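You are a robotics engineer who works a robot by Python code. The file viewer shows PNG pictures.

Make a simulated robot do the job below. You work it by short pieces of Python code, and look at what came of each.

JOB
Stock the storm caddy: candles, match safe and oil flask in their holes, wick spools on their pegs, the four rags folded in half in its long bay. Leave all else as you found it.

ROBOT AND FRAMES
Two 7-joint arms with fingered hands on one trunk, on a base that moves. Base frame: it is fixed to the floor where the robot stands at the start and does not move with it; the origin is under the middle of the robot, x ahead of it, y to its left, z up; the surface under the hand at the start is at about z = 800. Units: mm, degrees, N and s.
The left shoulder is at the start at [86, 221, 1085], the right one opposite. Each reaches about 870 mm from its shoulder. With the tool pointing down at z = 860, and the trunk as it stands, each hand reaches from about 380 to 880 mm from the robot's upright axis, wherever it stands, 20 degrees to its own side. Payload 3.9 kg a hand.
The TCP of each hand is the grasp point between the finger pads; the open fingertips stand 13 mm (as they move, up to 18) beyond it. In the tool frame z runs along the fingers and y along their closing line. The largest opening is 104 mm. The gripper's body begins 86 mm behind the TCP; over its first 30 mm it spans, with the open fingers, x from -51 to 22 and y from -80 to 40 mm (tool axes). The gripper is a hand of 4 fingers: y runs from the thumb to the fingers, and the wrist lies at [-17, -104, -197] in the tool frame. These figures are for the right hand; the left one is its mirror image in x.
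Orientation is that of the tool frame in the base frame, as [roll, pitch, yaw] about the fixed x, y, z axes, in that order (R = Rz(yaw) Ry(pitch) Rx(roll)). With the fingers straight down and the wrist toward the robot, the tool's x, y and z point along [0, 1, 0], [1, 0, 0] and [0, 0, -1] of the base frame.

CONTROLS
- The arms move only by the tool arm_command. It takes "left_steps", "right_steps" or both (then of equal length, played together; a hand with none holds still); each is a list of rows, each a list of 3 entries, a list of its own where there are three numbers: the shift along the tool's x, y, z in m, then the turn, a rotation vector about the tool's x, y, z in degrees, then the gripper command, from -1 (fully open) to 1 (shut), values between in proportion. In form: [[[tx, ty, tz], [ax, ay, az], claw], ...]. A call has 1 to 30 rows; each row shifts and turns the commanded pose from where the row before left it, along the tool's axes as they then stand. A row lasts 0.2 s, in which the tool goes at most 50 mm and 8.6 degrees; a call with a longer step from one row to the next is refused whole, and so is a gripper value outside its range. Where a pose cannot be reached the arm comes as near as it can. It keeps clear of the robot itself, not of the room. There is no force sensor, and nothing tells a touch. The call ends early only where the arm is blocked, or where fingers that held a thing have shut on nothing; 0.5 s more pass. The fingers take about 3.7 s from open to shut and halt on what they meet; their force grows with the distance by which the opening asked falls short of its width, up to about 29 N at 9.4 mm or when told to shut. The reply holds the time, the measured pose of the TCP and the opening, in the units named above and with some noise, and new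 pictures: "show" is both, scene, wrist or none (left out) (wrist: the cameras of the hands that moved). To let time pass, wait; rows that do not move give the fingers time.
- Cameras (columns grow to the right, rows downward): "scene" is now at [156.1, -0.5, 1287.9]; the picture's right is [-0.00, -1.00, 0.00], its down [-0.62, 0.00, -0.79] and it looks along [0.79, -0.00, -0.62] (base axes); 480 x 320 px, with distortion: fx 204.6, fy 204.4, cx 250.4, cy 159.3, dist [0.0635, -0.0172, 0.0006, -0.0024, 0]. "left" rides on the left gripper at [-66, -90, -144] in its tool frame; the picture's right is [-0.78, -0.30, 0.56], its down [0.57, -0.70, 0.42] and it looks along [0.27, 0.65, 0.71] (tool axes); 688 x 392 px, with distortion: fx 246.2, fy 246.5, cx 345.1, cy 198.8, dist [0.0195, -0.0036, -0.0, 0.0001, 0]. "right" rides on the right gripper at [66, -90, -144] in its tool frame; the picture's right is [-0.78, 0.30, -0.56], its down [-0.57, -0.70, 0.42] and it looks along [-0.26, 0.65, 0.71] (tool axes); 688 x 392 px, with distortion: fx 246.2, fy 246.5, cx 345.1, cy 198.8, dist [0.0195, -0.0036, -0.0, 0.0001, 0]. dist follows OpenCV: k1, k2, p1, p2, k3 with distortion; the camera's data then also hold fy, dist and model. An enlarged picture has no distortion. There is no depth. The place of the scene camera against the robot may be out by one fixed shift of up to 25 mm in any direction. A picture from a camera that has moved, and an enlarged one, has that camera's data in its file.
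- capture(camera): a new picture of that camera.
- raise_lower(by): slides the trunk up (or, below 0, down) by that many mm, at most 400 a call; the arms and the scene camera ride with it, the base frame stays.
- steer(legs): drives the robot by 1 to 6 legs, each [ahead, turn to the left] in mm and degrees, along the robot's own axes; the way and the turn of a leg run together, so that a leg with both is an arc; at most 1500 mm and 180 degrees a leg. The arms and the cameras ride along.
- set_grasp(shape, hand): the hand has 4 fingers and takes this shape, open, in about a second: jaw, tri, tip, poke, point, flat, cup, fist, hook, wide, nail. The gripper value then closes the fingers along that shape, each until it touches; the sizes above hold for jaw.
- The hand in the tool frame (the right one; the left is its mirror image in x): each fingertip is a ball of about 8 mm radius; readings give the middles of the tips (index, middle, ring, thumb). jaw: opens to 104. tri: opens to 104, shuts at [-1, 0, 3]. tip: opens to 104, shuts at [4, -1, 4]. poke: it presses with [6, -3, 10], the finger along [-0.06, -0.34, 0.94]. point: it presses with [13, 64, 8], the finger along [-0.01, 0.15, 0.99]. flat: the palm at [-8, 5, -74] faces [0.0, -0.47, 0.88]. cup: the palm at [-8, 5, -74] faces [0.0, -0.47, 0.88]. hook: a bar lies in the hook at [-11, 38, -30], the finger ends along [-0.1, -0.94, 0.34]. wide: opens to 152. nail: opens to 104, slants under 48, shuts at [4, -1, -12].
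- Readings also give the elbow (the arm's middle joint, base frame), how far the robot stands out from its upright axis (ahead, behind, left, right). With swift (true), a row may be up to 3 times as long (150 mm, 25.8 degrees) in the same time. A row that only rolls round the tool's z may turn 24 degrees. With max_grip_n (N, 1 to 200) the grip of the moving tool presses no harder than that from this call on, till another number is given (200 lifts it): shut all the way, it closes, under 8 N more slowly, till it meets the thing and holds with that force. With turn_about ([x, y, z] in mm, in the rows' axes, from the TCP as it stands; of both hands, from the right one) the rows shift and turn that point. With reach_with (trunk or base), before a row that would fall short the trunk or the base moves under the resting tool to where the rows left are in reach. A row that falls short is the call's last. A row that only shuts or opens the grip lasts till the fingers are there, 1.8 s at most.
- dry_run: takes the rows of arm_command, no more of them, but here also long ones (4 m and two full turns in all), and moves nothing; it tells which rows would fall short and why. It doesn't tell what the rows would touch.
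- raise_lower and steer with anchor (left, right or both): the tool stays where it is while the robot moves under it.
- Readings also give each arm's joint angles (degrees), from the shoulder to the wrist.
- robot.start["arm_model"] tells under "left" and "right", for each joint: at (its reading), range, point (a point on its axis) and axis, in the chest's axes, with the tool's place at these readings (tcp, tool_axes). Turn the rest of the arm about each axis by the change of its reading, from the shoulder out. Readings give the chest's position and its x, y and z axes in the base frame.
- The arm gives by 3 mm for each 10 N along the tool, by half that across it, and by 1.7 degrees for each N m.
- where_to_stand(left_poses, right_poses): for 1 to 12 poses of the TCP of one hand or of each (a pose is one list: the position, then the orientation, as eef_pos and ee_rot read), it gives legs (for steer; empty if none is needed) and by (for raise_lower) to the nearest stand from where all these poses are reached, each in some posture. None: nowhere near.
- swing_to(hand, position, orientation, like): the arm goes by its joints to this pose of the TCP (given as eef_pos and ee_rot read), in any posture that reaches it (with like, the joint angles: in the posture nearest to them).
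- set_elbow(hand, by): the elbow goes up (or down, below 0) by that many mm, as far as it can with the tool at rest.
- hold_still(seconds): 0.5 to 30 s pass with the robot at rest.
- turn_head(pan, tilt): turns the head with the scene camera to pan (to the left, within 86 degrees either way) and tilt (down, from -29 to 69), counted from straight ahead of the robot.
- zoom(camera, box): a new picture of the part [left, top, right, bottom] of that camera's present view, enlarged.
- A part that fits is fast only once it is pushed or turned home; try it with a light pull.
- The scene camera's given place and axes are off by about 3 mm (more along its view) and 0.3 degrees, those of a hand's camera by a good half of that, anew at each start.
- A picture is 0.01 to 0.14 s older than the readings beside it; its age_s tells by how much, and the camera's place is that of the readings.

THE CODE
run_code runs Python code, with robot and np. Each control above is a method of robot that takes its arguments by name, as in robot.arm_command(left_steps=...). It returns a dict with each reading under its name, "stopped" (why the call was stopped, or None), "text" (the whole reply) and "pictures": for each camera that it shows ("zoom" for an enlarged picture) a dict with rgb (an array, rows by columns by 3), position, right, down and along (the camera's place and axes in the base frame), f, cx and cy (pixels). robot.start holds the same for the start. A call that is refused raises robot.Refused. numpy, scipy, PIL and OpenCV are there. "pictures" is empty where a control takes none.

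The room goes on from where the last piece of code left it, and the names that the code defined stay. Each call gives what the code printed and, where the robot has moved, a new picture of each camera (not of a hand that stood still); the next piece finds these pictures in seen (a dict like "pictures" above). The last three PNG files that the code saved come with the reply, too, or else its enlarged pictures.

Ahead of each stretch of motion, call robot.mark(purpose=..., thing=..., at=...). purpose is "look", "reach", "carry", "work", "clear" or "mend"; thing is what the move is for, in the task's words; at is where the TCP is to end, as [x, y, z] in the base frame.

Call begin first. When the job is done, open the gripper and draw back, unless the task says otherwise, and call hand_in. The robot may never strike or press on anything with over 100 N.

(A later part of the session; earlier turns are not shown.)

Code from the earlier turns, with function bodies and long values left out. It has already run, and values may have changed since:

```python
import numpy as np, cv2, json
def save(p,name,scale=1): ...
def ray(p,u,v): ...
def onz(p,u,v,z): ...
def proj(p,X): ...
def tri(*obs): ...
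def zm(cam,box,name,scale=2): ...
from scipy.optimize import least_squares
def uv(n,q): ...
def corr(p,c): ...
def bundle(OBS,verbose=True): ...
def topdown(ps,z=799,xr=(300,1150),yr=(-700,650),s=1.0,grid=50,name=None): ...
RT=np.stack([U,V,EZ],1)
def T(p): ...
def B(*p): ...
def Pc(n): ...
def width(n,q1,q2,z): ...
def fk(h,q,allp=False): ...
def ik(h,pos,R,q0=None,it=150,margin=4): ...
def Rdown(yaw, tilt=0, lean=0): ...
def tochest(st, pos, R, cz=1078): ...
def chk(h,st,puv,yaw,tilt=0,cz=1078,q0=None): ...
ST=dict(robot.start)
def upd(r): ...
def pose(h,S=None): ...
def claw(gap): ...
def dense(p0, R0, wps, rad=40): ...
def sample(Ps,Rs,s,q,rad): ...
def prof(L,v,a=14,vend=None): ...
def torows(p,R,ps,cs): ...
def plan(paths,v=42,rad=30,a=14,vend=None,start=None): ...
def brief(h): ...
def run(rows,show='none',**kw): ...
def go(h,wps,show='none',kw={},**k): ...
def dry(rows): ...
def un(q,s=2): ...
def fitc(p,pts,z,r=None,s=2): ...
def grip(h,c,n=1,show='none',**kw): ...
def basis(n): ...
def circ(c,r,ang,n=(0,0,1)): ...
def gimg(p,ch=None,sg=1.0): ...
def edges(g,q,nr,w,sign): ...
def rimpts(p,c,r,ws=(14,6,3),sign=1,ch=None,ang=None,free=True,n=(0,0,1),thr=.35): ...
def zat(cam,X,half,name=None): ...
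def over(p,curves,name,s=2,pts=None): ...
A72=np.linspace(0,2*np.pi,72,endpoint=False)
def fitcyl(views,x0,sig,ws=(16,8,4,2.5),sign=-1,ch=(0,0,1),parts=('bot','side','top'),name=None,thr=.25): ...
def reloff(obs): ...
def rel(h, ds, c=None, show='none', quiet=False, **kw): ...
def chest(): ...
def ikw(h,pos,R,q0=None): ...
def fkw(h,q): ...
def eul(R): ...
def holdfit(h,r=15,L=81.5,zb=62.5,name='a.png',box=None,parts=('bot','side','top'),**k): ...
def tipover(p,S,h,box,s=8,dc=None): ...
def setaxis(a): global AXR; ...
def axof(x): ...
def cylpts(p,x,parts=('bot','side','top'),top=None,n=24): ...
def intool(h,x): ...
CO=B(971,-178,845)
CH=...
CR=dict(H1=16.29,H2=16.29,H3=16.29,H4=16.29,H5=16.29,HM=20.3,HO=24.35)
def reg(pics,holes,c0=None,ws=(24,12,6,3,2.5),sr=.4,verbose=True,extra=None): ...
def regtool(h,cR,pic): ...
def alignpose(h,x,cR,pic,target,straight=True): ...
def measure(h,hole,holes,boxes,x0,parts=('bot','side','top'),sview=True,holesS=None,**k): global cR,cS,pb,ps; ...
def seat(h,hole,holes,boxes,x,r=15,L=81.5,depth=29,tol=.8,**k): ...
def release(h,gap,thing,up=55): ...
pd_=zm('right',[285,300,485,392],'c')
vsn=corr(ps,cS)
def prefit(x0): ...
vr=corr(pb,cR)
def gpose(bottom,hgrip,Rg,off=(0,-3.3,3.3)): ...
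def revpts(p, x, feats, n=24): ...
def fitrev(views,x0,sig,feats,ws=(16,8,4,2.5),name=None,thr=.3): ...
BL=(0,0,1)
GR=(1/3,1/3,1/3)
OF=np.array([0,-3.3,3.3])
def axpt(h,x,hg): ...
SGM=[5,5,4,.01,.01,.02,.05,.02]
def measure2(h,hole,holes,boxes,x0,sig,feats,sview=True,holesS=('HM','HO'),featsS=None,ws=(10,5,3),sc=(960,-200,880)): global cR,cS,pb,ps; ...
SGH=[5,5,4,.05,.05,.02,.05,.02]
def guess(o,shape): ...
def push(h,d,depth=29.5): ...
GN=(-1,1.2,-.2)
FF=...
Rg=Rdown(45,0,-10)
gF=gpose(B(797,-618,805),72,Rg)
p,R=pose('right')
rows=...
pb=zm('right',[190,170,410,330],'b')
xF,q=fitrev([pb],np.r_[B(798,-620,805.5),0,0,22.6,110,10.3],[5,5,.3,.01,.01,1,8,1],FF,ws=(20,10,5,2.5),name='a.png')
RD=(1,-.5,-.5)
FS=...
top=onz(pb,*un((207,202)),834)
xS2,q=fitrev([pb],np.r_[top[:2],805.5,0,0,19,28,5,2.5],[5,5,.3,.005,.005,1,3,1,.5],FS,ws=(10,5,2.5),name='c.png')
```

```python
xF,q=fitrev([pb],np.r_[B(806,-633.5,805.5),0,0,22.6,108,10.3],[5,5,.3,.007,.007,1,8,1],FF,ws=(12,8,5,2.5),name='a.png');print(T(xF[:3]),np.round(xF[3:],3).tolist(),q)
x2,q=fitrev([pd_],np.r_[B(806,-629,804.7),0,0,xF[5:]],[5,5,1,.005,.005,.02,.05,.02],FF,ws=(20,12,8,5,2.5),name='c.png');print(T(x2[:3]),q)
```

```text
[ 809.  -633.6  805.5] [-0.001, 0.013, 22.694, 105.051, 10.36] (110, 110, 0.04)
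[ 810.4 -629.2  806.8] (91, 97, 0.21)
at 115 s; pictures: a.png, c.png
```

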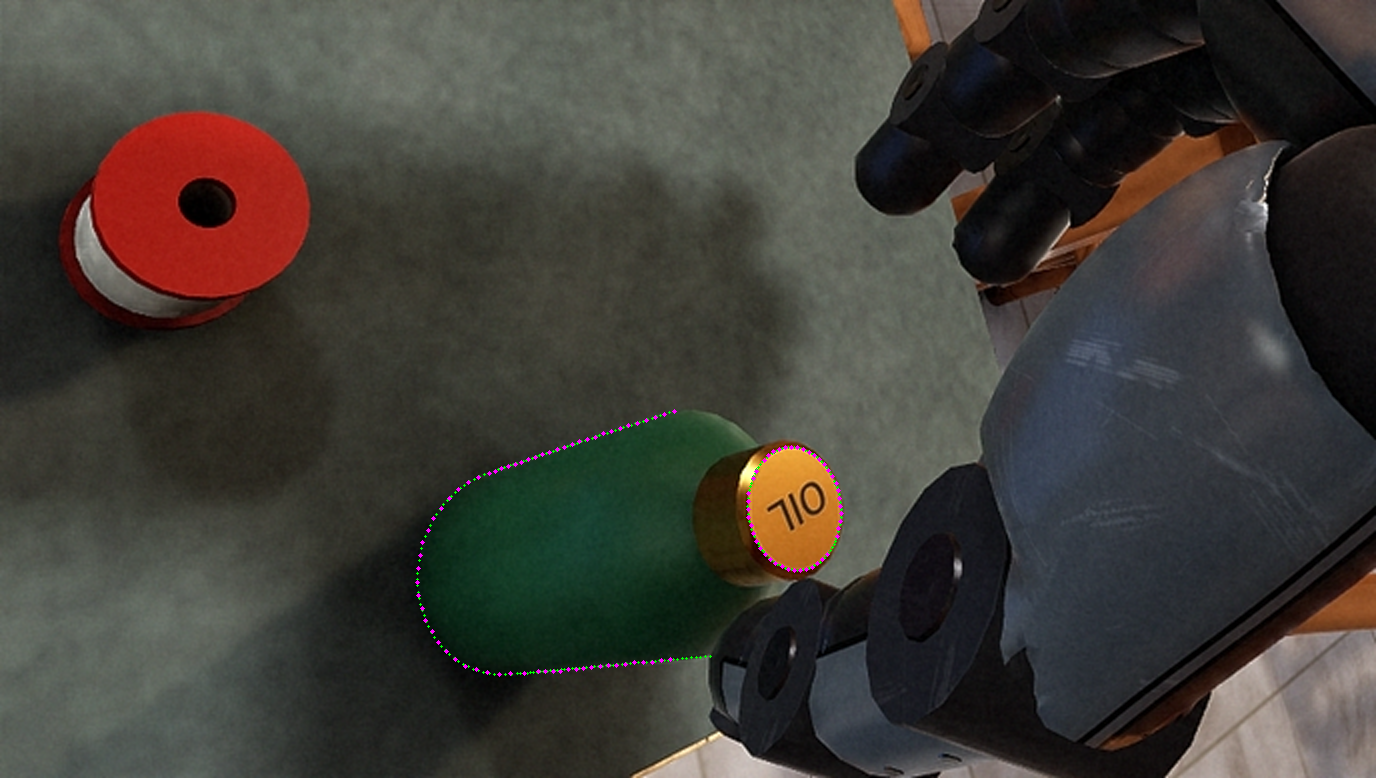

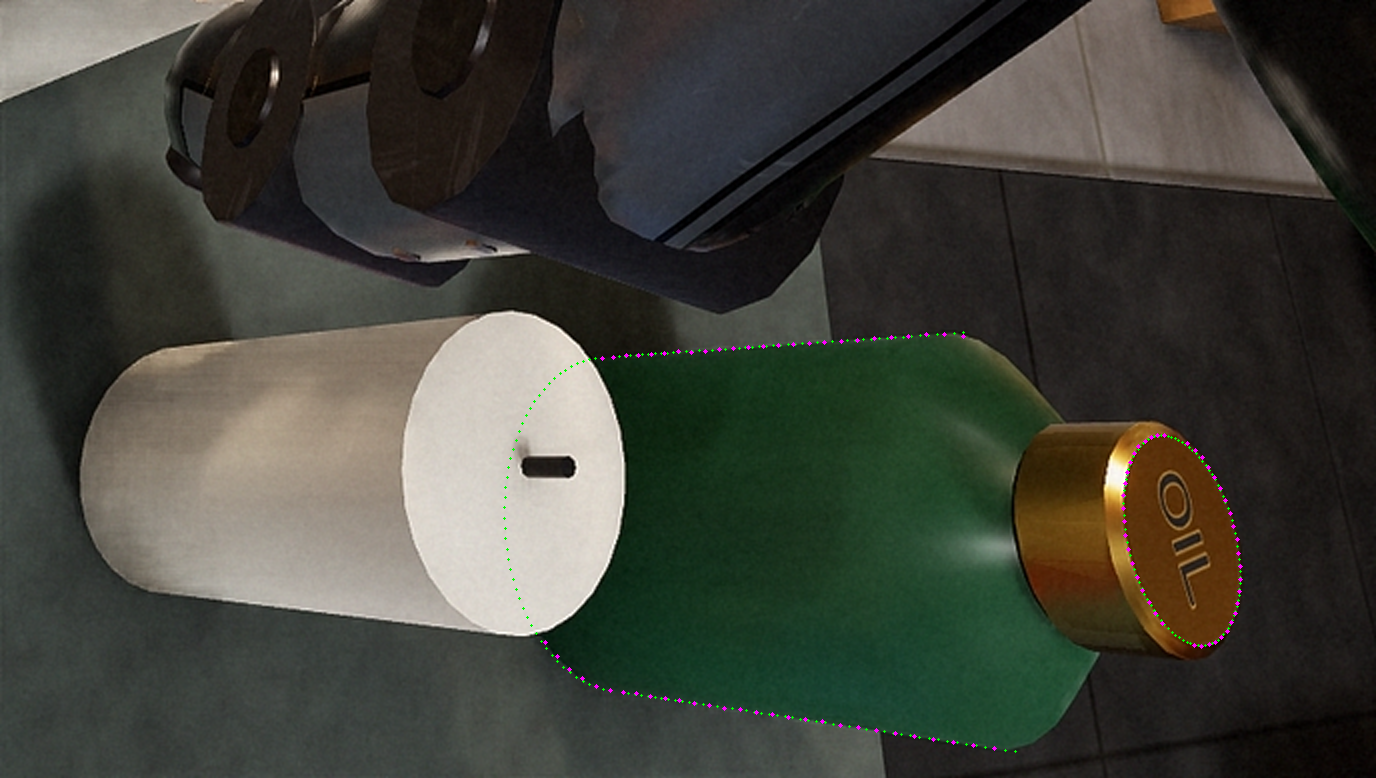

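```python
FF=[('near',lambda x:x[5],lambda x:0,GN,-1),('side',lambda x:x[5],lambda x:(3,72),GN,-1),('all',lambda x:x[7],lambda x:x[6],GR,0)]
Rg=Rdown(45,0,-8)
gF=xF[:3]+axof(xF)*66-Rg@OF
robot.mark(purpose='reach',thing='oil flask',at=gF.round().tolist())
rows=plan({'right':[(gF+[0,0,52],Rg),(gF,Rg)]},v=20,a=10,rad=10);dry(rows);run(rows)
pb=zm('right',[190,160,410,320],'b')
x,q=fitrev([pb],xF,SGM,FF,ws=(10,5,3));o=axpt('right',x,66);print(o,q)
if np.abs((o-OF)[:2]).max()<1.6:
    grip('right',claw(35),1,max_grip_n=9);print(ST['right_fingertips'])
    pb=zm('right',[190,160,410,320],'b')
    x,q=fitrev([pb],x,SGH,FF,ws=(10,5,3),name='a.png');print(axpt('right',x,66),np.round(x[3:5],3).tolist(),q)
```

```text
6 rows: every row is in reach
right fingertips at the last pose, as now bent (base frame): [[964.0, -343.0, 870.0], [983.0, -353.0, 873.0], [969.0, -399.0, 933.0], [934.0, -417.0, 872.0]]
["right joints allow a turn about the tool's z of: [50.0, 0.0]"]
right t 116.1 uvz [ 811.3 -629.5  875.3] yaw 44.9 zaxis [0.096, -0.096, -0.991] gap 61.9 q [ 41.  76.  -9.  32.  94. -82. -76.] chestz 1078.5
[ 0.7 -3.9  4.7] (76, 80, 0.24)
["right joints allow a turn about the tool's z of: [50.0, 0.0]"]
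right t 117.4 uvz [ 811.4 -629.7  874.8] yaw 44.9 zaxis [0.096, -0.096, -0.991] gap 41.0 q [ 41.  76.  -9.  32.  94. -82. -76.] chestz 1078.4
[[8.5, 28.0, 3.4], [-10.3, 28.7, 3.6], [-30.4, -6.3, -59.6], [-0.2, -27.2, 3.4]]
[ 0.9 -2.9  3.7] [-0.005, 0.006] (69, 73, 0.23)
at 117 s; pictures: scene, right, b.png, a.png
```

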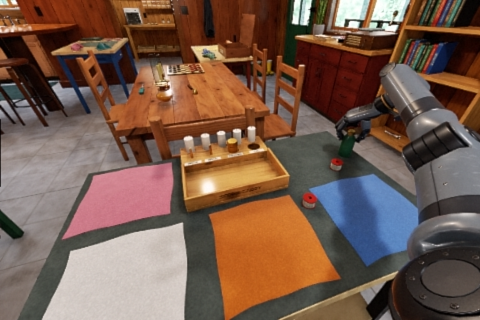

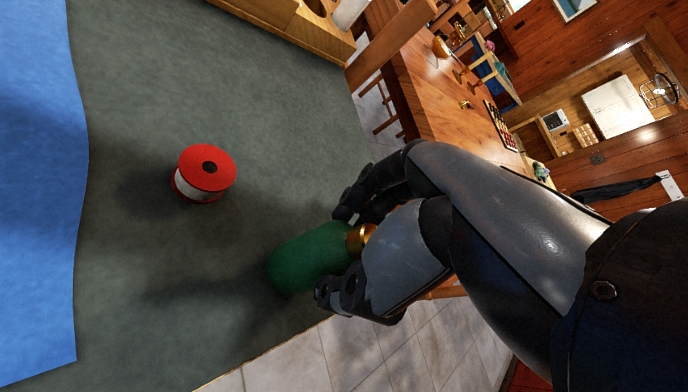

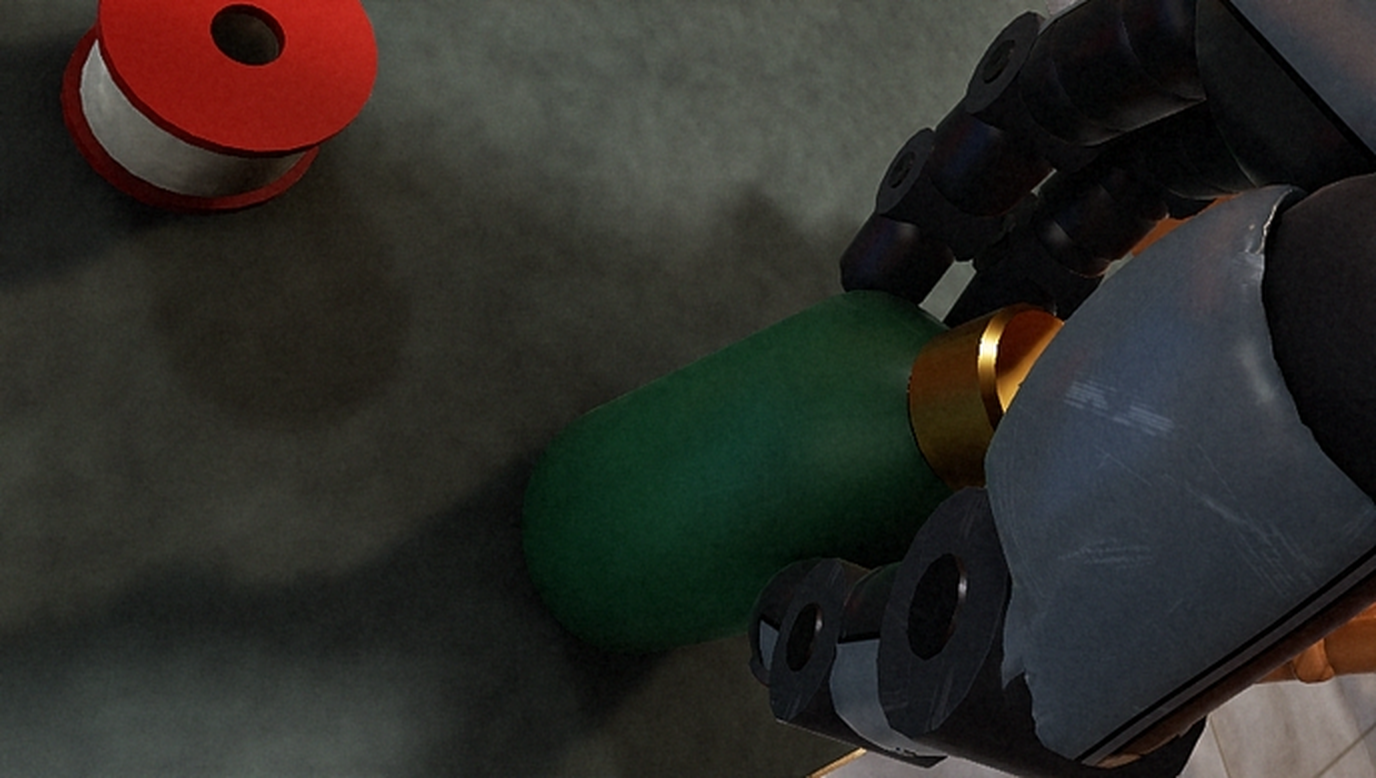

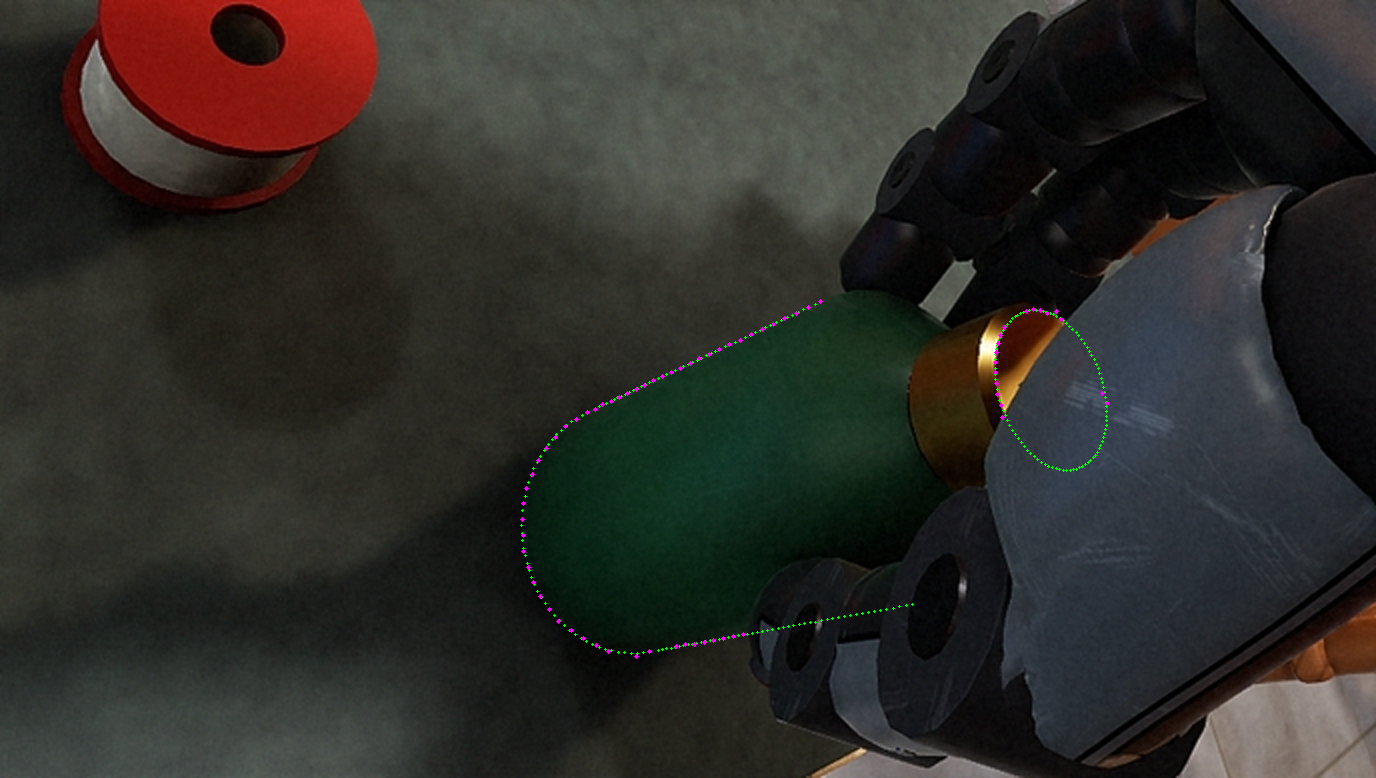

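```python
def rectpts(p,rc,n=14):
    u0,u1,v0,v1=rc;t=np.linspace(.06,.94,n);s=np.linspace(.15,.85,5);W=[];D=[]
    for uu,dd in((u0,-1),(u1,1)): W+=[(uu,v0+(v1-v0)*k,0) for k in t];D+=[((dd,0,0),(0,1,0))]*n
    for vv,dd in((v0,-1),(v1,1)): W+=[(u0+(u1-u0)*k,vv,0) for k in s];D+=[((0,dd,0),(1,0,0))]*5
    W=CO+np.array(W)@RT.T;D=np.array(D,float)@RT.T;q=proj(p,W);tg=proj(p,W+.3*D[:,1])-q;nr=np.c_[tg[:,1],-tg[:,0]];nr/=np.linalg.norm(nr,axis=1)[:,None]
    nr*=np.sign(((proj(p,W+.3*D[:,0])-q)*nr).sum(1))[:,None];return q,nr,W
def fitrect(p,rc):
    rc=np.array(rc,float);g=gimg(p,BL,.8)
    for w in (4,2.5,2):
        q,nr,_=rectpts(p,rc);e,st=edges(g,q,nr,w,-1);ok=st>.4*np.percentile(st,75)
        rc=least_squares(lambda r:((rectpts(p,r)[0]-e)*nr).sum(1)[ok],rc,loss='cauchy',f_scale=.3).x
    return rc
for q in [(723,647),(737,664),(911,627),(899,607),(453,693),(463,716),(649,680),(639,657),(168,745),(173,772),(372,733),(365,709)]: print(T(onz(vsn,*un(q,2.5),845)-CO)[:2],end=' ')
LB={}
for k,v in dict(LO=-112,LM=-30,L2=52,L1=120).items():
    if k!='L1': LB[k]=fitrect(vsn,[-86.5,-74.5,v-28,v+28]);print(k,np.round(LB[k],2).tolist())
print(np.round(fitrect(vr,LB['LM']),2).tolist())
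```

```text
[-78.1 -83.7] [-88.  -84.9] [ -86.1 -140.5] [ -74.7 -141.1] [-75.6  -2.2] [-87.7  -2.3] [-87.6 -58. ] [-75.2 -58.6] [-74.7  80. ] [-88.   80.5] [-87.5  24.1] [-75.3  23.7] LO [-88.59, -74.57, -140.5, -83.97]
LM [-88.37, -74.56, -58.22, -1.86]
L2 [-88.51, -74.53, 23.88, 80.23]
[-88.33, -75.33, -58.15, -2.14]
at 117 s; pictures: none, as the robot has not moved
```

```python
LB={k:np.array([-88.45,-74.55,v-28.2,v+28.2]) for k,v in dict(LO=-112.1,LM=-30,L2=52,L1=120).items()}
CH['P1']=CO+B(-49,120,0);CH['P2']=CO+B(-49,52,0);CR['P1']=CR['P2']=4
def reg(pics,holes,c0=None,ws=(24,12,6,3,2.5),sr=.4,verbose=True):
    c=np.zeros(6) if c0 is None else np.array(c0,float)
    gs=[(gimg(p,(.7,.3,0)),gimg(p,BL,.8)) for p in pics]
    def model(p,c):
        pc=corr(p,c);out=[]
        for k in holes:
            if k in LB: out.append(rectpts(pc,LB[k],n=24)[:2]);continue
            q=proj(pc,circ(CH[k],CR[k],A72));tg=proj(pc,circ(CH[k],CR[k],A72+.01))-q;nr=np.c_[tg[:,1],-tg[:,0]];nr/=np.linalg.norm(nr,axis=1)[:,None]
            nr*=np.sign(((q-proj(pc,CH[k]))*nr).sum(1))[:,None];out.append((q,nr))
        return out
    for w in ws:
        ob=[]
        for p,g in zip(pics,gs):
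            E_=[];N_=[];K_=[]
            for k,(q,nr) in zip(holes,model(p,c)):
                e,st=edges(g[1],q,nr,min(w,10),-1) if k in LB else edges(g[0],q,nr,w,1)
                E_.append(e);N_.append(nr);K_.append(st>max(.4*np.percentile(st[st>0],75),2) if (st>0).any() else st>0)
            ob.append((np.vstack(E_),np.vstack(N_),np.concatenate(K_)))
        f=lambda c:np.concatenate([((np.vstack([m[0] for m in model(p,c)])-e)*nr).sum(1)[ok]/.7 for p,(e,nr,ok) in zip(pics,ob)])
        for _ in range(3):
            wt=1/(1+(f(c)/max(w/4,1))**2)
            c=least_squares(lambda c:np.r_[f(c)*wt,c[:3]/20,c[3:]/sr],c).x
    res=f(c)*.7
    if verbose: print('reg',T(c[:3]),np.round(c[3:],2).tolist(),int((np.abs(res)<1).sum()),len(res),round(float(np.median(np.abs(res))),2))
    return c
oF=intool('right',x)[0]
robot.mark(purpose='carry',thing='oil flask',at=(CH['HO']+[0,0,40]).round().tolist())
p,R=pose('right');Rg=Rdown(76,0,-8)
tg=CH['HO']+B(0,0,22)-Rg@oF
rows=plan({'right':[(p+B(-3,3,55),R),(B(840,-500,952),Rdown(58,0,-8)),(tg+B(-22,-70,22),Rg),(tg+B(0,0,14),Rg),(tg,Rg)]},v=34,a=10,rad=22,vend=9)
dry(rows);run(rows);print(ST['right_fingertips'])
cR=np.r_[B(-2,3,1),0,0,0];bx=[[180,150,400,340]]
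x=measure2('right','HO',['HO','LO','LM'],bx,guess(oF,xF[5:]),SGH,FF,holesS=['HO','LO','LM','L2'],ws=(14,8,4,3))
```

```text
16 rows: every row is in reach
right fingertips at the last pose, as now bent (base frame): [[956.0, 6.0, 932.0], [975.0, 7.0, 935.0], [986.0, -28.0, 1000.0], [966.0, -50.0, 934.0]]
["right joints allow a turn about the tool's z of: [190.0, -10.0]"]
right t 121.3 uvz [ 921.7 -286.7  936.2] yaw 76.2 zaxis [0.138, -0.037, -0.99] gap 39.6 q [ 61.  57. -24.  53.  90. -86. -63.] chestz 1078.3
[[8.8, 29.0, 3.0], [-11.2, 27.6, 4.0], [-29.9, -4.7, -64.0], [0.4, -27.1, 3.5]]
reg [-2.   2.3  0.6] [0.45, -0.12, 0.27] 101 150 0.27
hand  [-0.7  4.1 20.9] [ -2.1   2.  100. ] (69, 73, 0.25)
reg [-0.6 -6.4 -5.7] [0.28, -0.17, -0.02] 223 223 0.24
both  [-0.7  4.  21.1] [ -2.1   2.  100. ] (170, 173, 0.2)
at 121 s; pictures: scene, right, a.png, b.png
```

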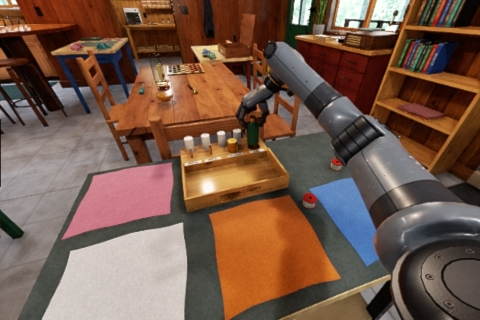

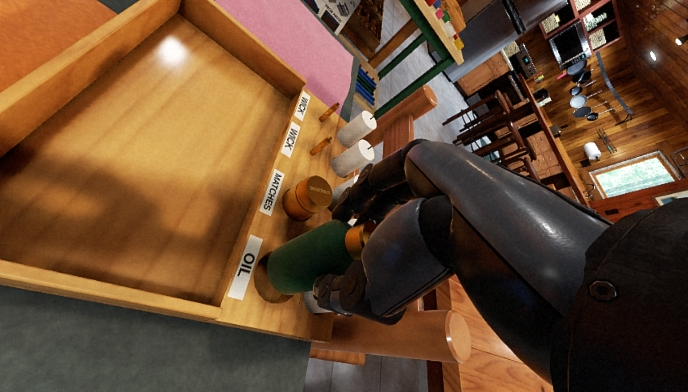

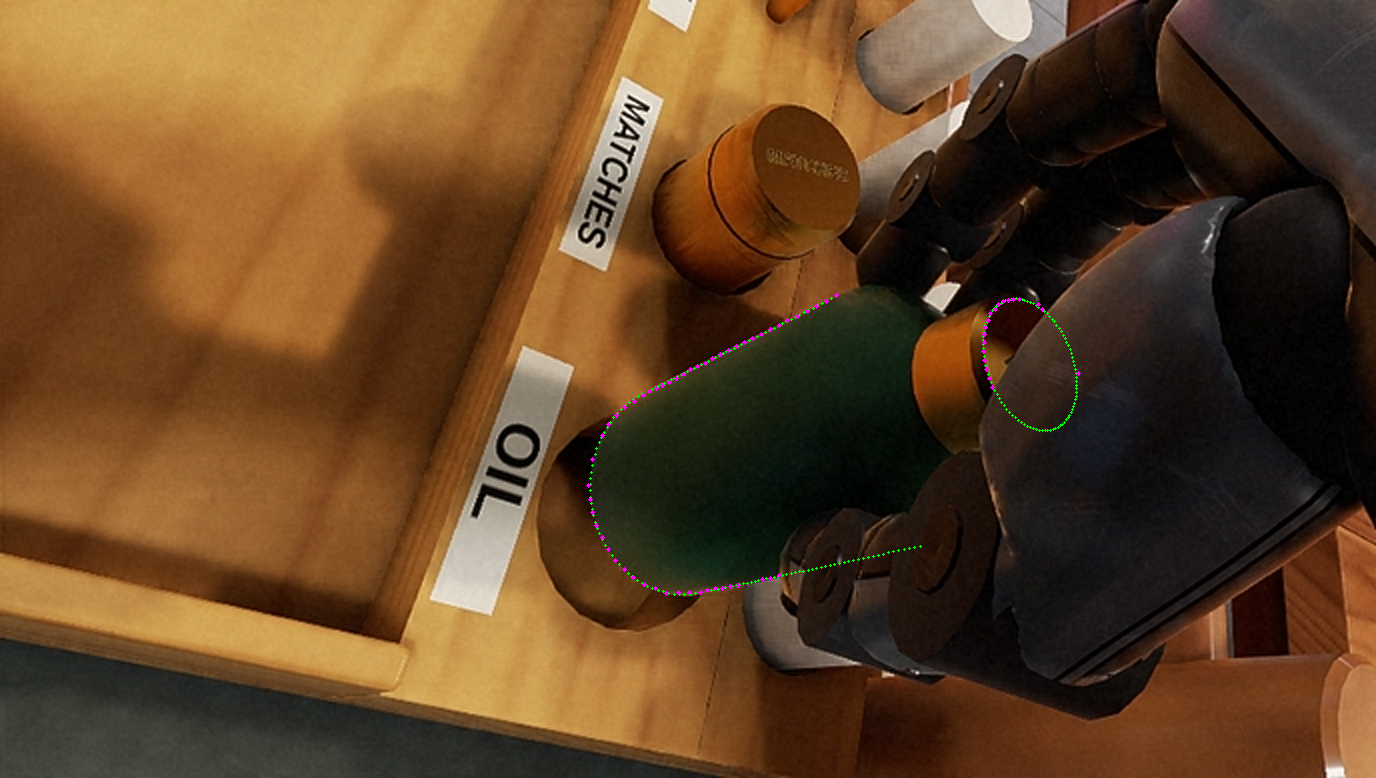

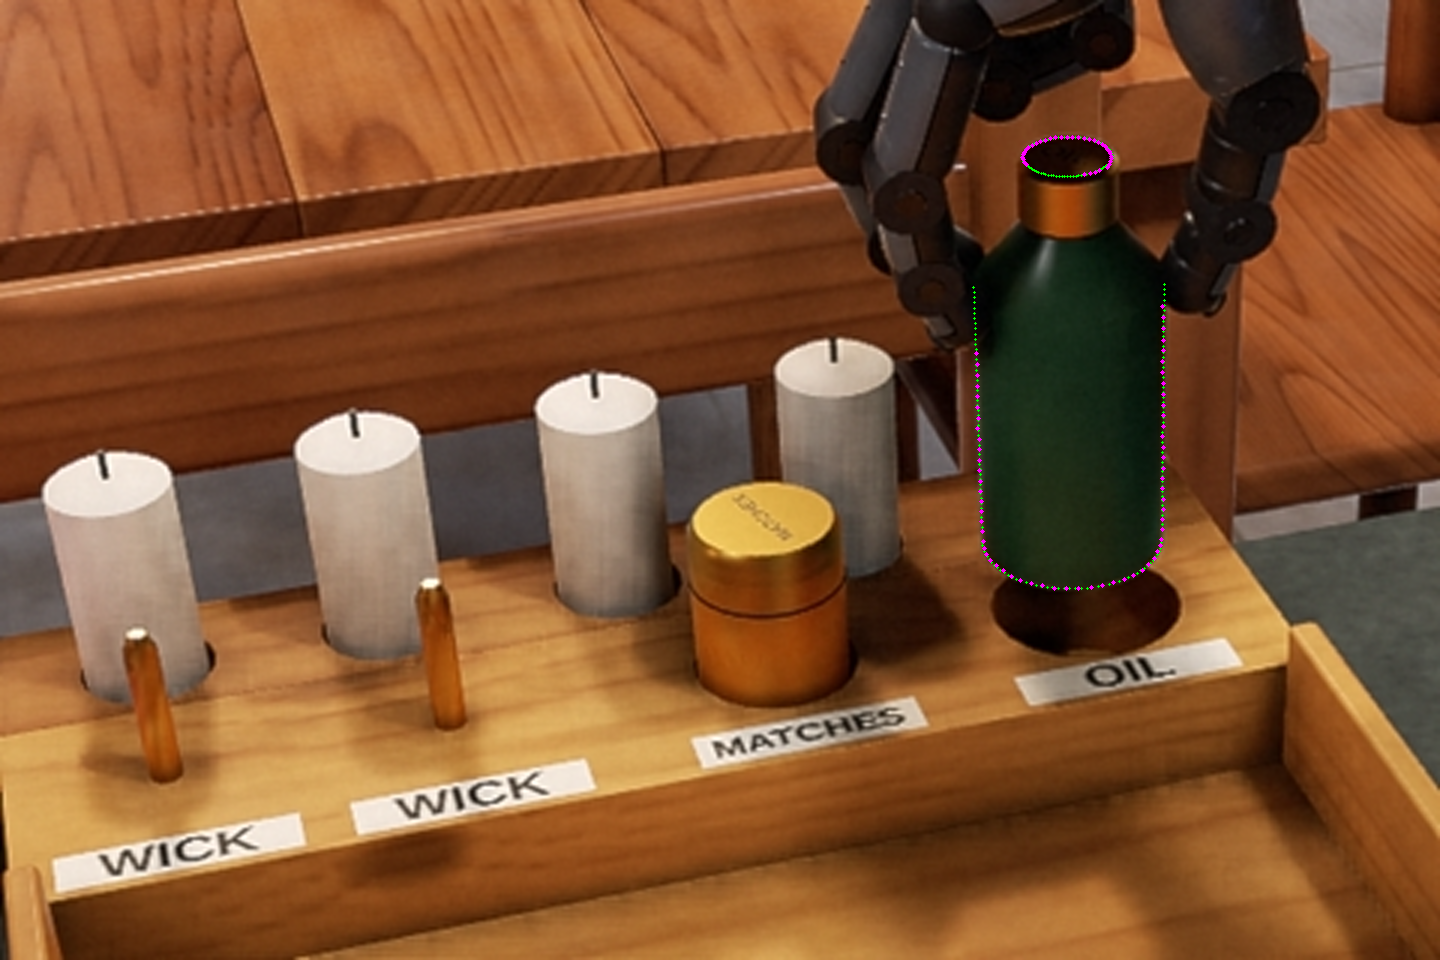

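```python
pt,Rt=alignpose('right',x,cR,pb,CH['HO']+[0,0,3.5])
go('right',[(pt+[0,0,6],Rt),(pt,Rt)],v=10,a=7,rad=4,vend=6)
x=measure2('right','HO',['HO','LO','LM'],bx,np.r_[CH['HO']+[0,0,3.5],0,0,xF[5:]],SGH,FF,holesS=['HO','LO','LM','L2'],ws=(6,4,3))
d=T(x[:3]-CH['HO'])
if np.hypot(*d[:2])<2:
    push('right',d)
    pb=zm('right',bx[0],'a');ps=zat('scene',B(960,-200,880),48,'s')
```

```text
["right joints allow a turn about the tool's z of: [190.0, -10.0]"]
right t 122.2 uvz [ 924.  -292.2  918.2] yaw 76.2 zaxis [0.12, -0.015, -0.993] gap 39.6 q [ 62.  56. -24.  48.  90. -86. -66.] chestz 1078.3
reg [-3.1  3.1  3.3] [0.05, -0.33, 0.11] 95 153 0.24
hand  [-0.  -1.3  6.2] [ -1.2   0.2 100. ] (56, 60, 0.21)
reg [-0.2 -7.3 -4.6] [0.29, -0.08, 0.03] 217 218 0.24
both  [ 0.7 -0.5  3.9] [ -0.1   0.9 100. ] (113, 129, 0.32)
["right joints allow a turn about the tool's z of: [190.0, -10.0]"]
right t 124.0 uvz [ 922.7 -291.2  886. ] yaw 76.3 zaxis [0.12, -0.017, -0.993] gap 39.8 q [ 58.  55. -23.  49.  90. -84. -67.] chestz 1078.3
[[8.8, 29.0, 3.0], [-11.2, 27.6, 4.0], [-29.9, -4.7, -64.0], [0.4, -27.1, 3.5]]
at 124 s; pictures: scene, right, b.png, a.png, s.png
```

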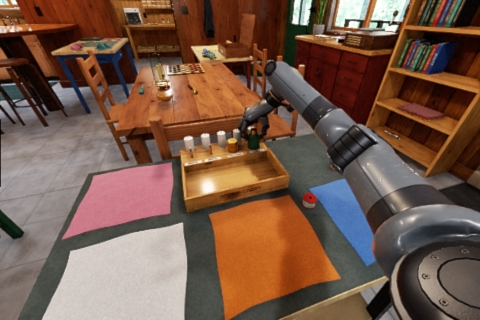

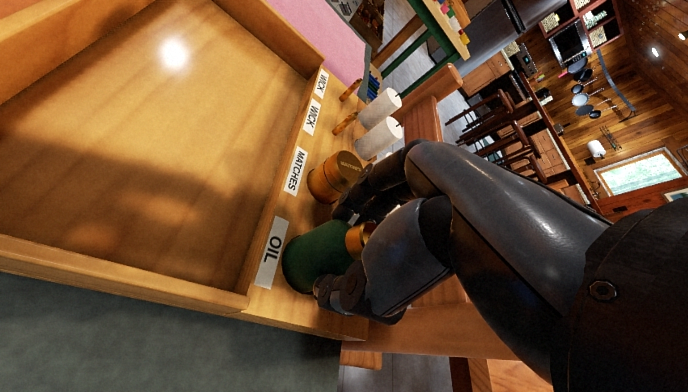

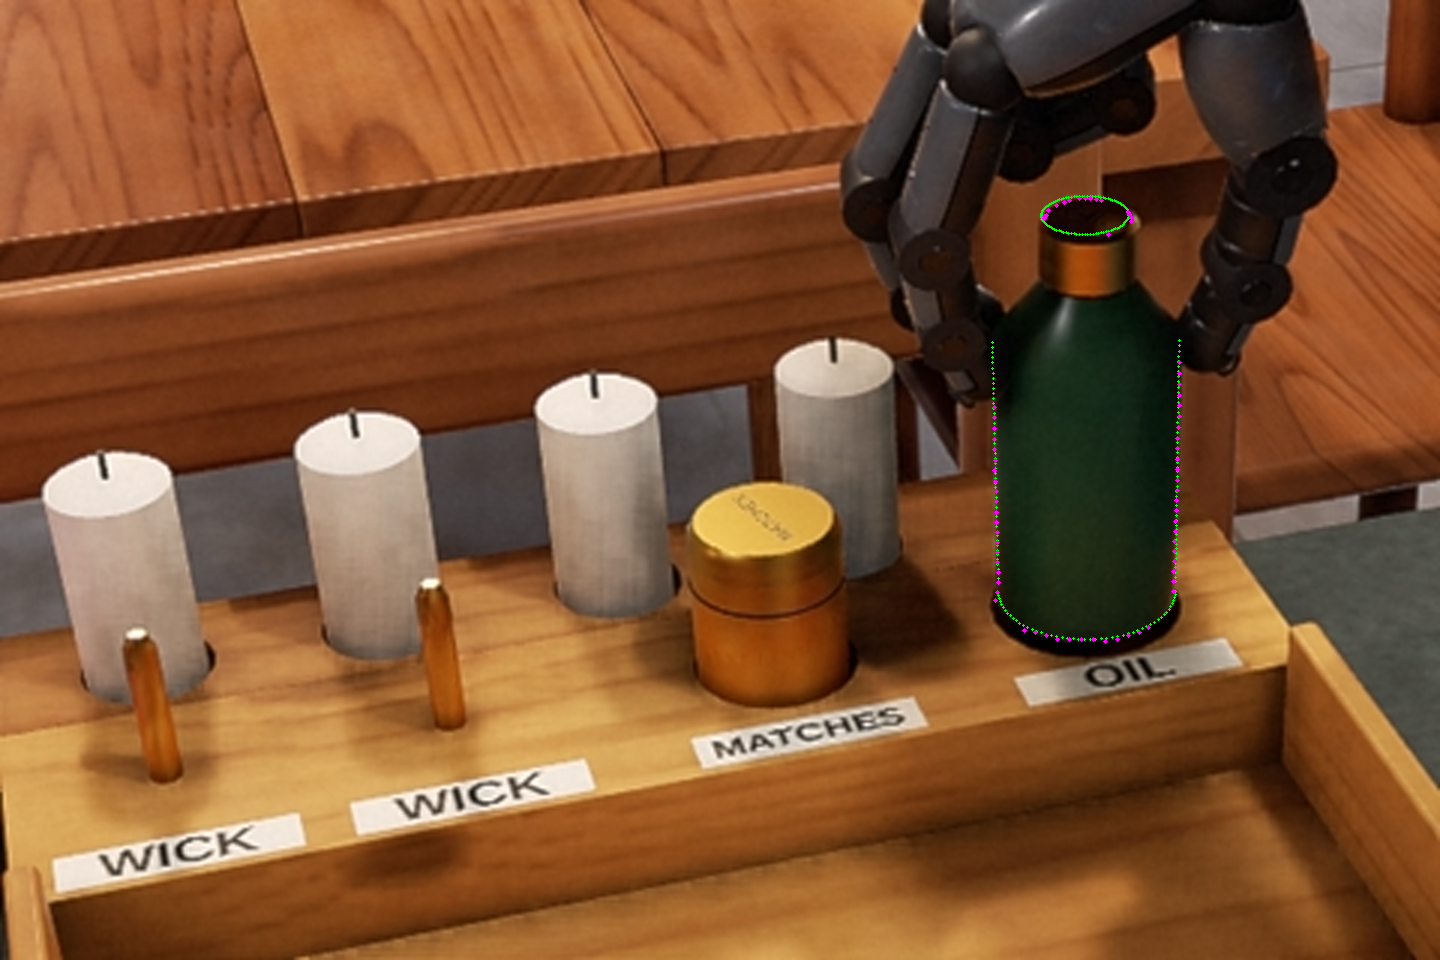

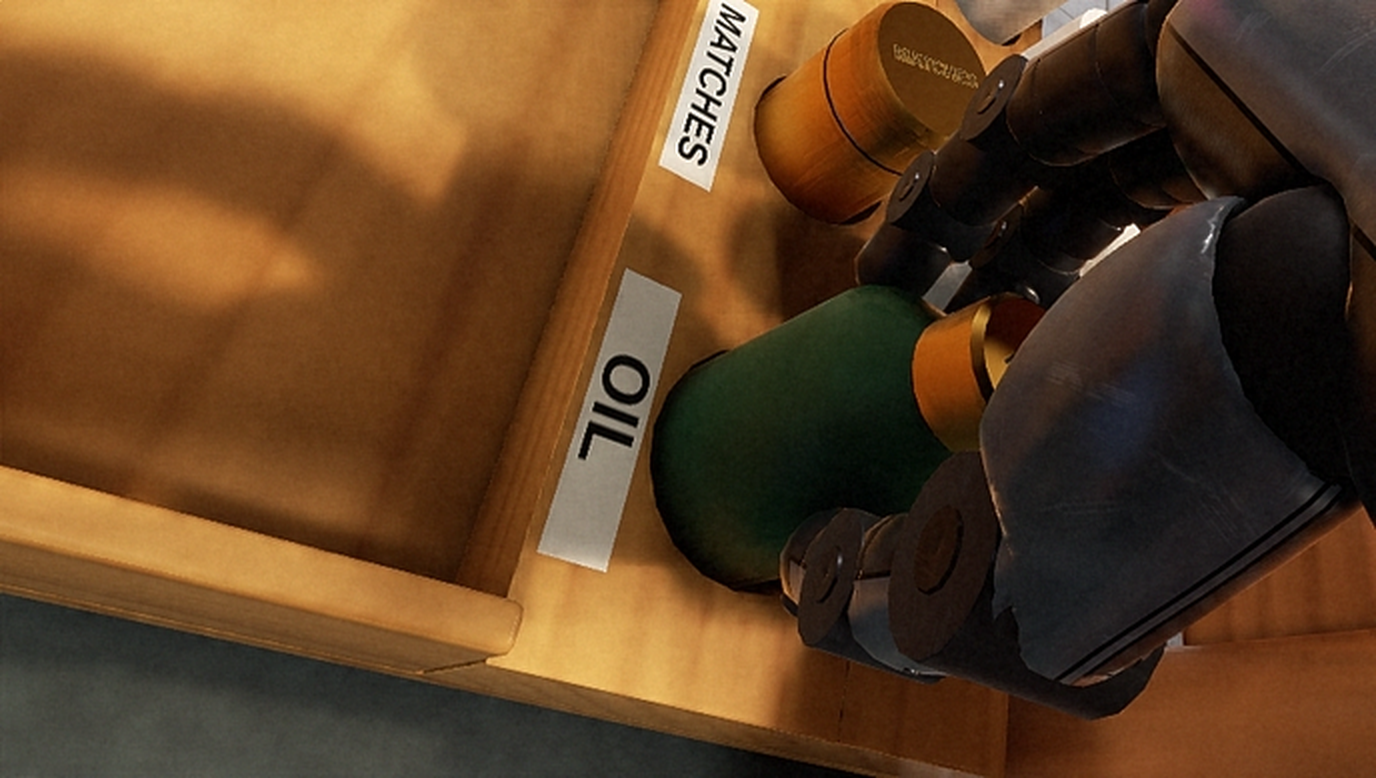

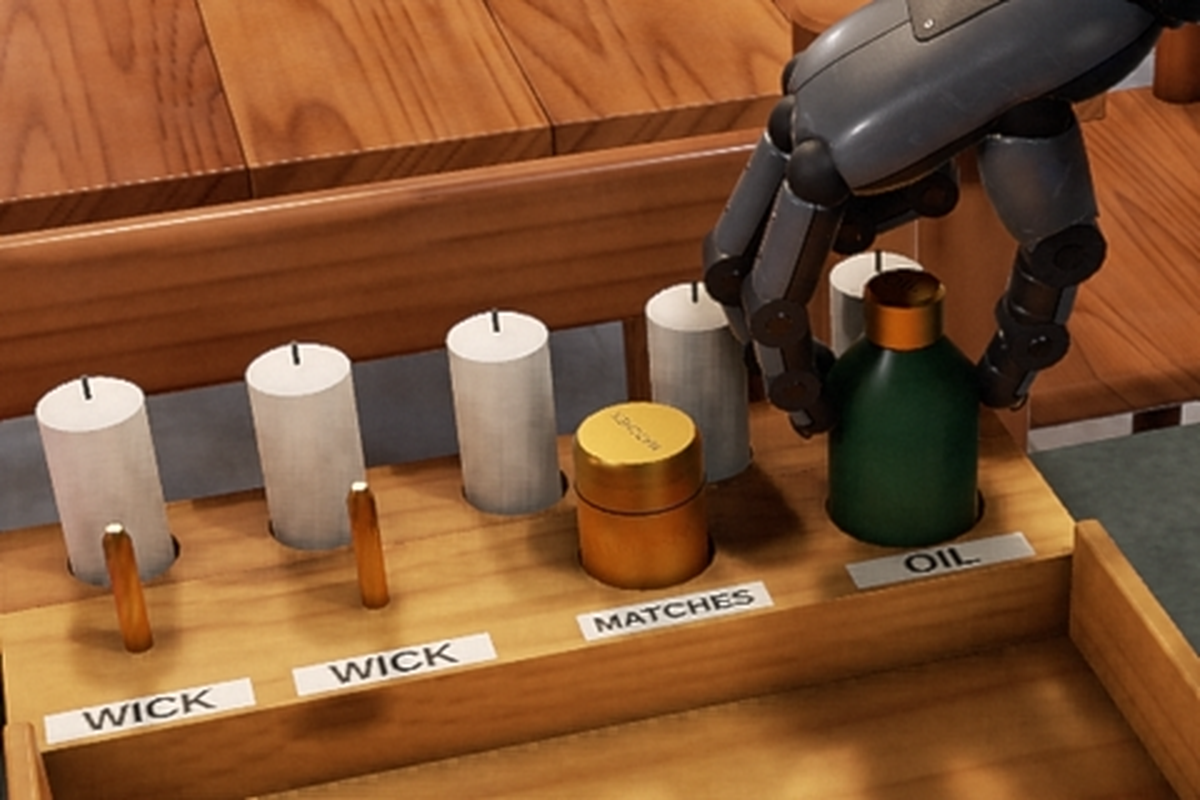

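```python
release('right',56,'oil flask')
p,R=pose('right');Rg=Rdown(52,0,-11)
gS=gpose(xS2[:3],16,Rg)
robot.mark(purpose='reach',thing='wick spool',at=gS.round().tolist())
rows=plan({'right':[(p+B(-3,0,64),R),(B(850,-410,950),Rdown(66,0,-10),claw(54)),(gS+B(8,12,70),Rg),(gS+[0,0,40],Rg)]},v=44,rad=25)
dry(rows);run(rows)
pb=zm('right',[190,160,410,320],'b');SGS=[5,5,4,.01,.01,.02,.05,.02,.02]
x,q=fitrev([pb],xS2,SGS,FS,ws=(14,6,3),name='a.png');print(T(x[:3]),np.round(x[3:],3).tolist(),q)
```

```text
["right joints allow a turn about the tool's z of: [190.0, -10.0]"]
right t 125.3 uvz [ 922.7 -291.2  885.7] yaw 76.2 zaxis [0.12, -0.017, -0.993] gap 55.0 q [ 58.  55. -23.  49.  90. -84. -67.] chestz 1078.3
12 rows: every row is in reach
right fingertips at the last pose, as now bent (base frame): [[876.0, -281.0, 859.0], [895.0, -288.0, 863.0], [886.0, -331.0, 925.0], [858.0, -351.0, 862.0]]
["right joints allow a turn about the tool's z of: [200.0, -130.0]"]
right t 128.2 uvz [ 749.4 -545.1  864.9] yaw 52.1 zaxis [0.148, -0.12, -0.982] gap 54.0 q [-17.  82.  24.  84. 106. -68. -60.] chestz 1078.7
[ 750.6 -546.1  803.8] [-0.012, 0.007, 18.605, 28.774, 4.96, 1.773] (104, 118, 0.24)
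at 128 s; pictures: scene, right, b.png, a.png
```

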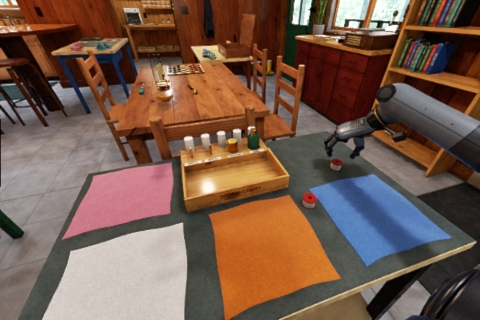

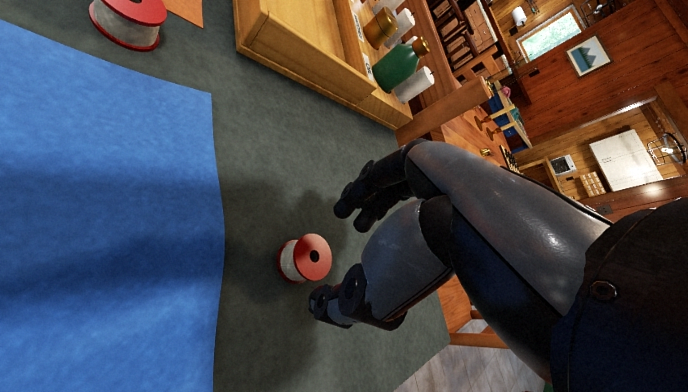

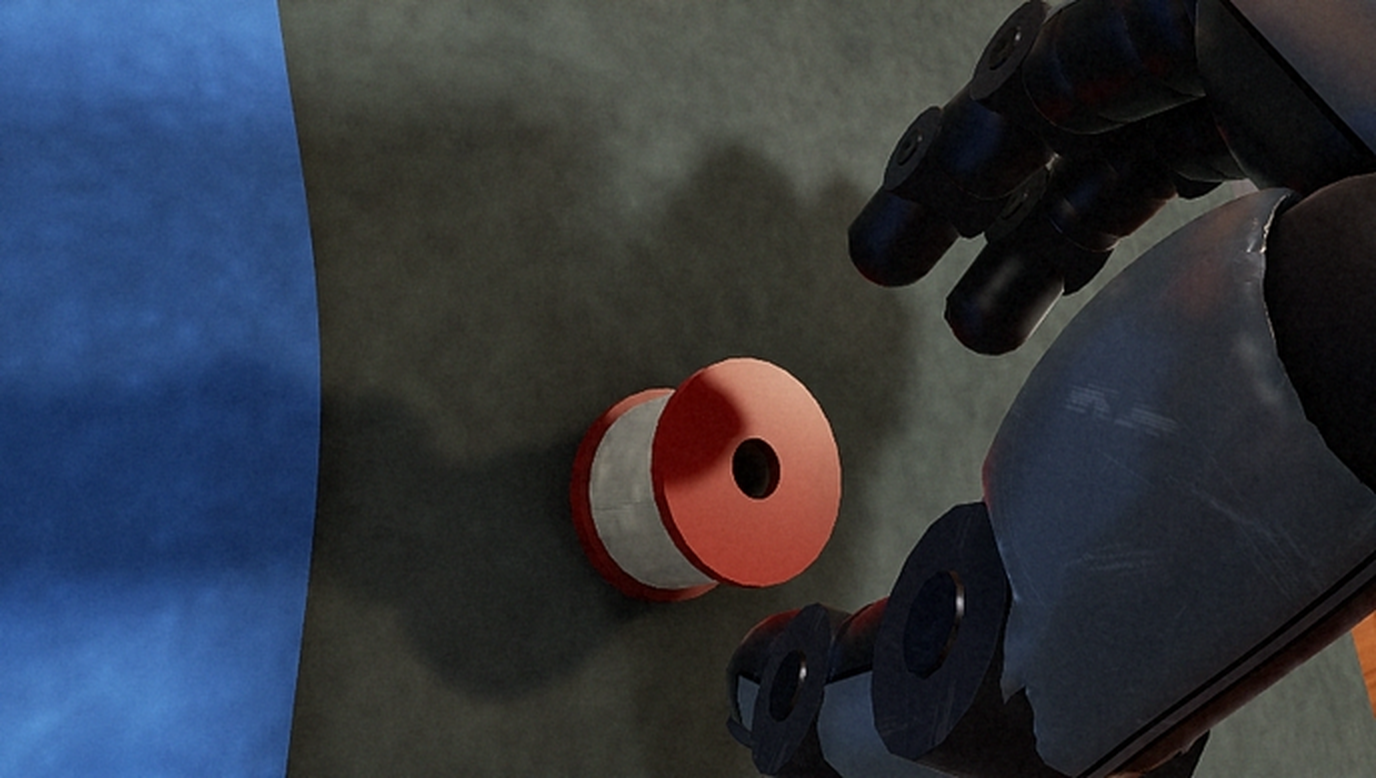

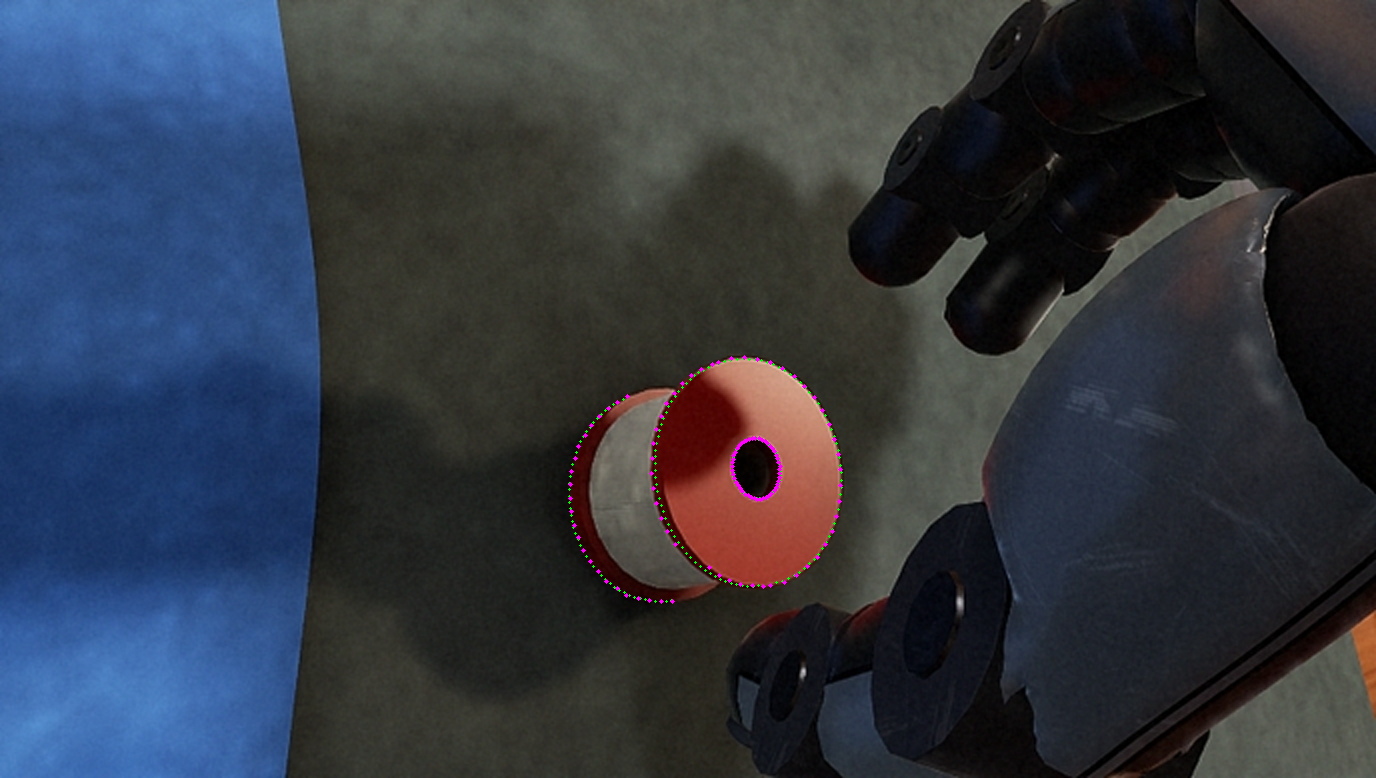

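```python
FS=[('near',lambda x:x[5],lambda x:0,RD,-1),('far',lambda x:x[5],lambda x:x[6],RD,-1),('near',lambda x:x[5],lambda x:x[6]-x[8],(0,.5,.5),1),('all',lambda x:x[7],lambda x:x[6],(1,0,0),1)]
x,q=fitrev([pb],np.r_[x[:2],804.2,0,0,18.6,28.8,4.96,2.5],[3,3,.3,.01,.01,.5,1,.3,1],FS,ws=(5,3,2));print(T(x[:3]),np.round(x[3:],3).tolist(),q)
xS2=x;SH=x[5:].copy()
def pickspool(x):
    gS=x[:3]+axof(x)*16-Rg@OF
    go('right',[(gS+[0,0,20],Rg,claw(52)),(gS,Rg)],v=16,a=9,rad=6)
    pb=zm('right',[190,160,410,320],'b')
    x,q=fitrev([pb],x,SGS,FS,ws=(8,5,3));o=axpt('right',x,16);print(o,q)
    if np.abs((o-OF)[:2]).max()<1.6:
        grip('right',claw(23),1,max_grip_n=6);print(ST['right_fingertips'])
        pb=zm('right',[230,190,410,310],'b')
        x,q=fitrev([pb],x,SGP,FS,ws=(8,5,3),name='a.png');print(axpt('right',x,16),np.round(x[3:5],3).tolist(),q)
    return x
SGP=[5,5,4,.08,.08,.02,.05,.02,.02]
x=pickspool(x)
```

```text
[ 750.7 -546.1  804.2] [-0.003, 0.01, 18.799, 27.901, 4.985, 2.782] (112, 112, 0.02)
["right joints allow a turn about the tool's z of: [200.0, -130.0]"]
right t 129.6 uvz [ 752.6 -543.2  823.1] yaw 52.0 zaxis [0.15, -0.113, -0.982] gap 52.1 q [-14.  78.  19.  82. 104. -65. -62.] chestz 1078.7
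[ 0.6 -3.2  3.2] (88, 89, 0.01)
["right joints allow a turn about the tool's z of: [200.0, -130.0]"]
right t 130.7 uvz [ 752.6 -543.2  823.3] yaw 52.0 zaxis [0.15, -0.113, -0.982] gap 33.4 q [-14.  78.  19.  82. 104. -65. -62.] chestz 1078.7
[[9.0, 24.0, 3.9], [-11.1, 23.5, 4.5], [-30.1, -6.7, -57.7], [0.0, -25.6, 1.3]]
[ 0.7 -3.1  2.8] [-0.013, 0.024] (75, 76, 0.05)
at 131 s; pictures: scene, right, b.png, a.png
```

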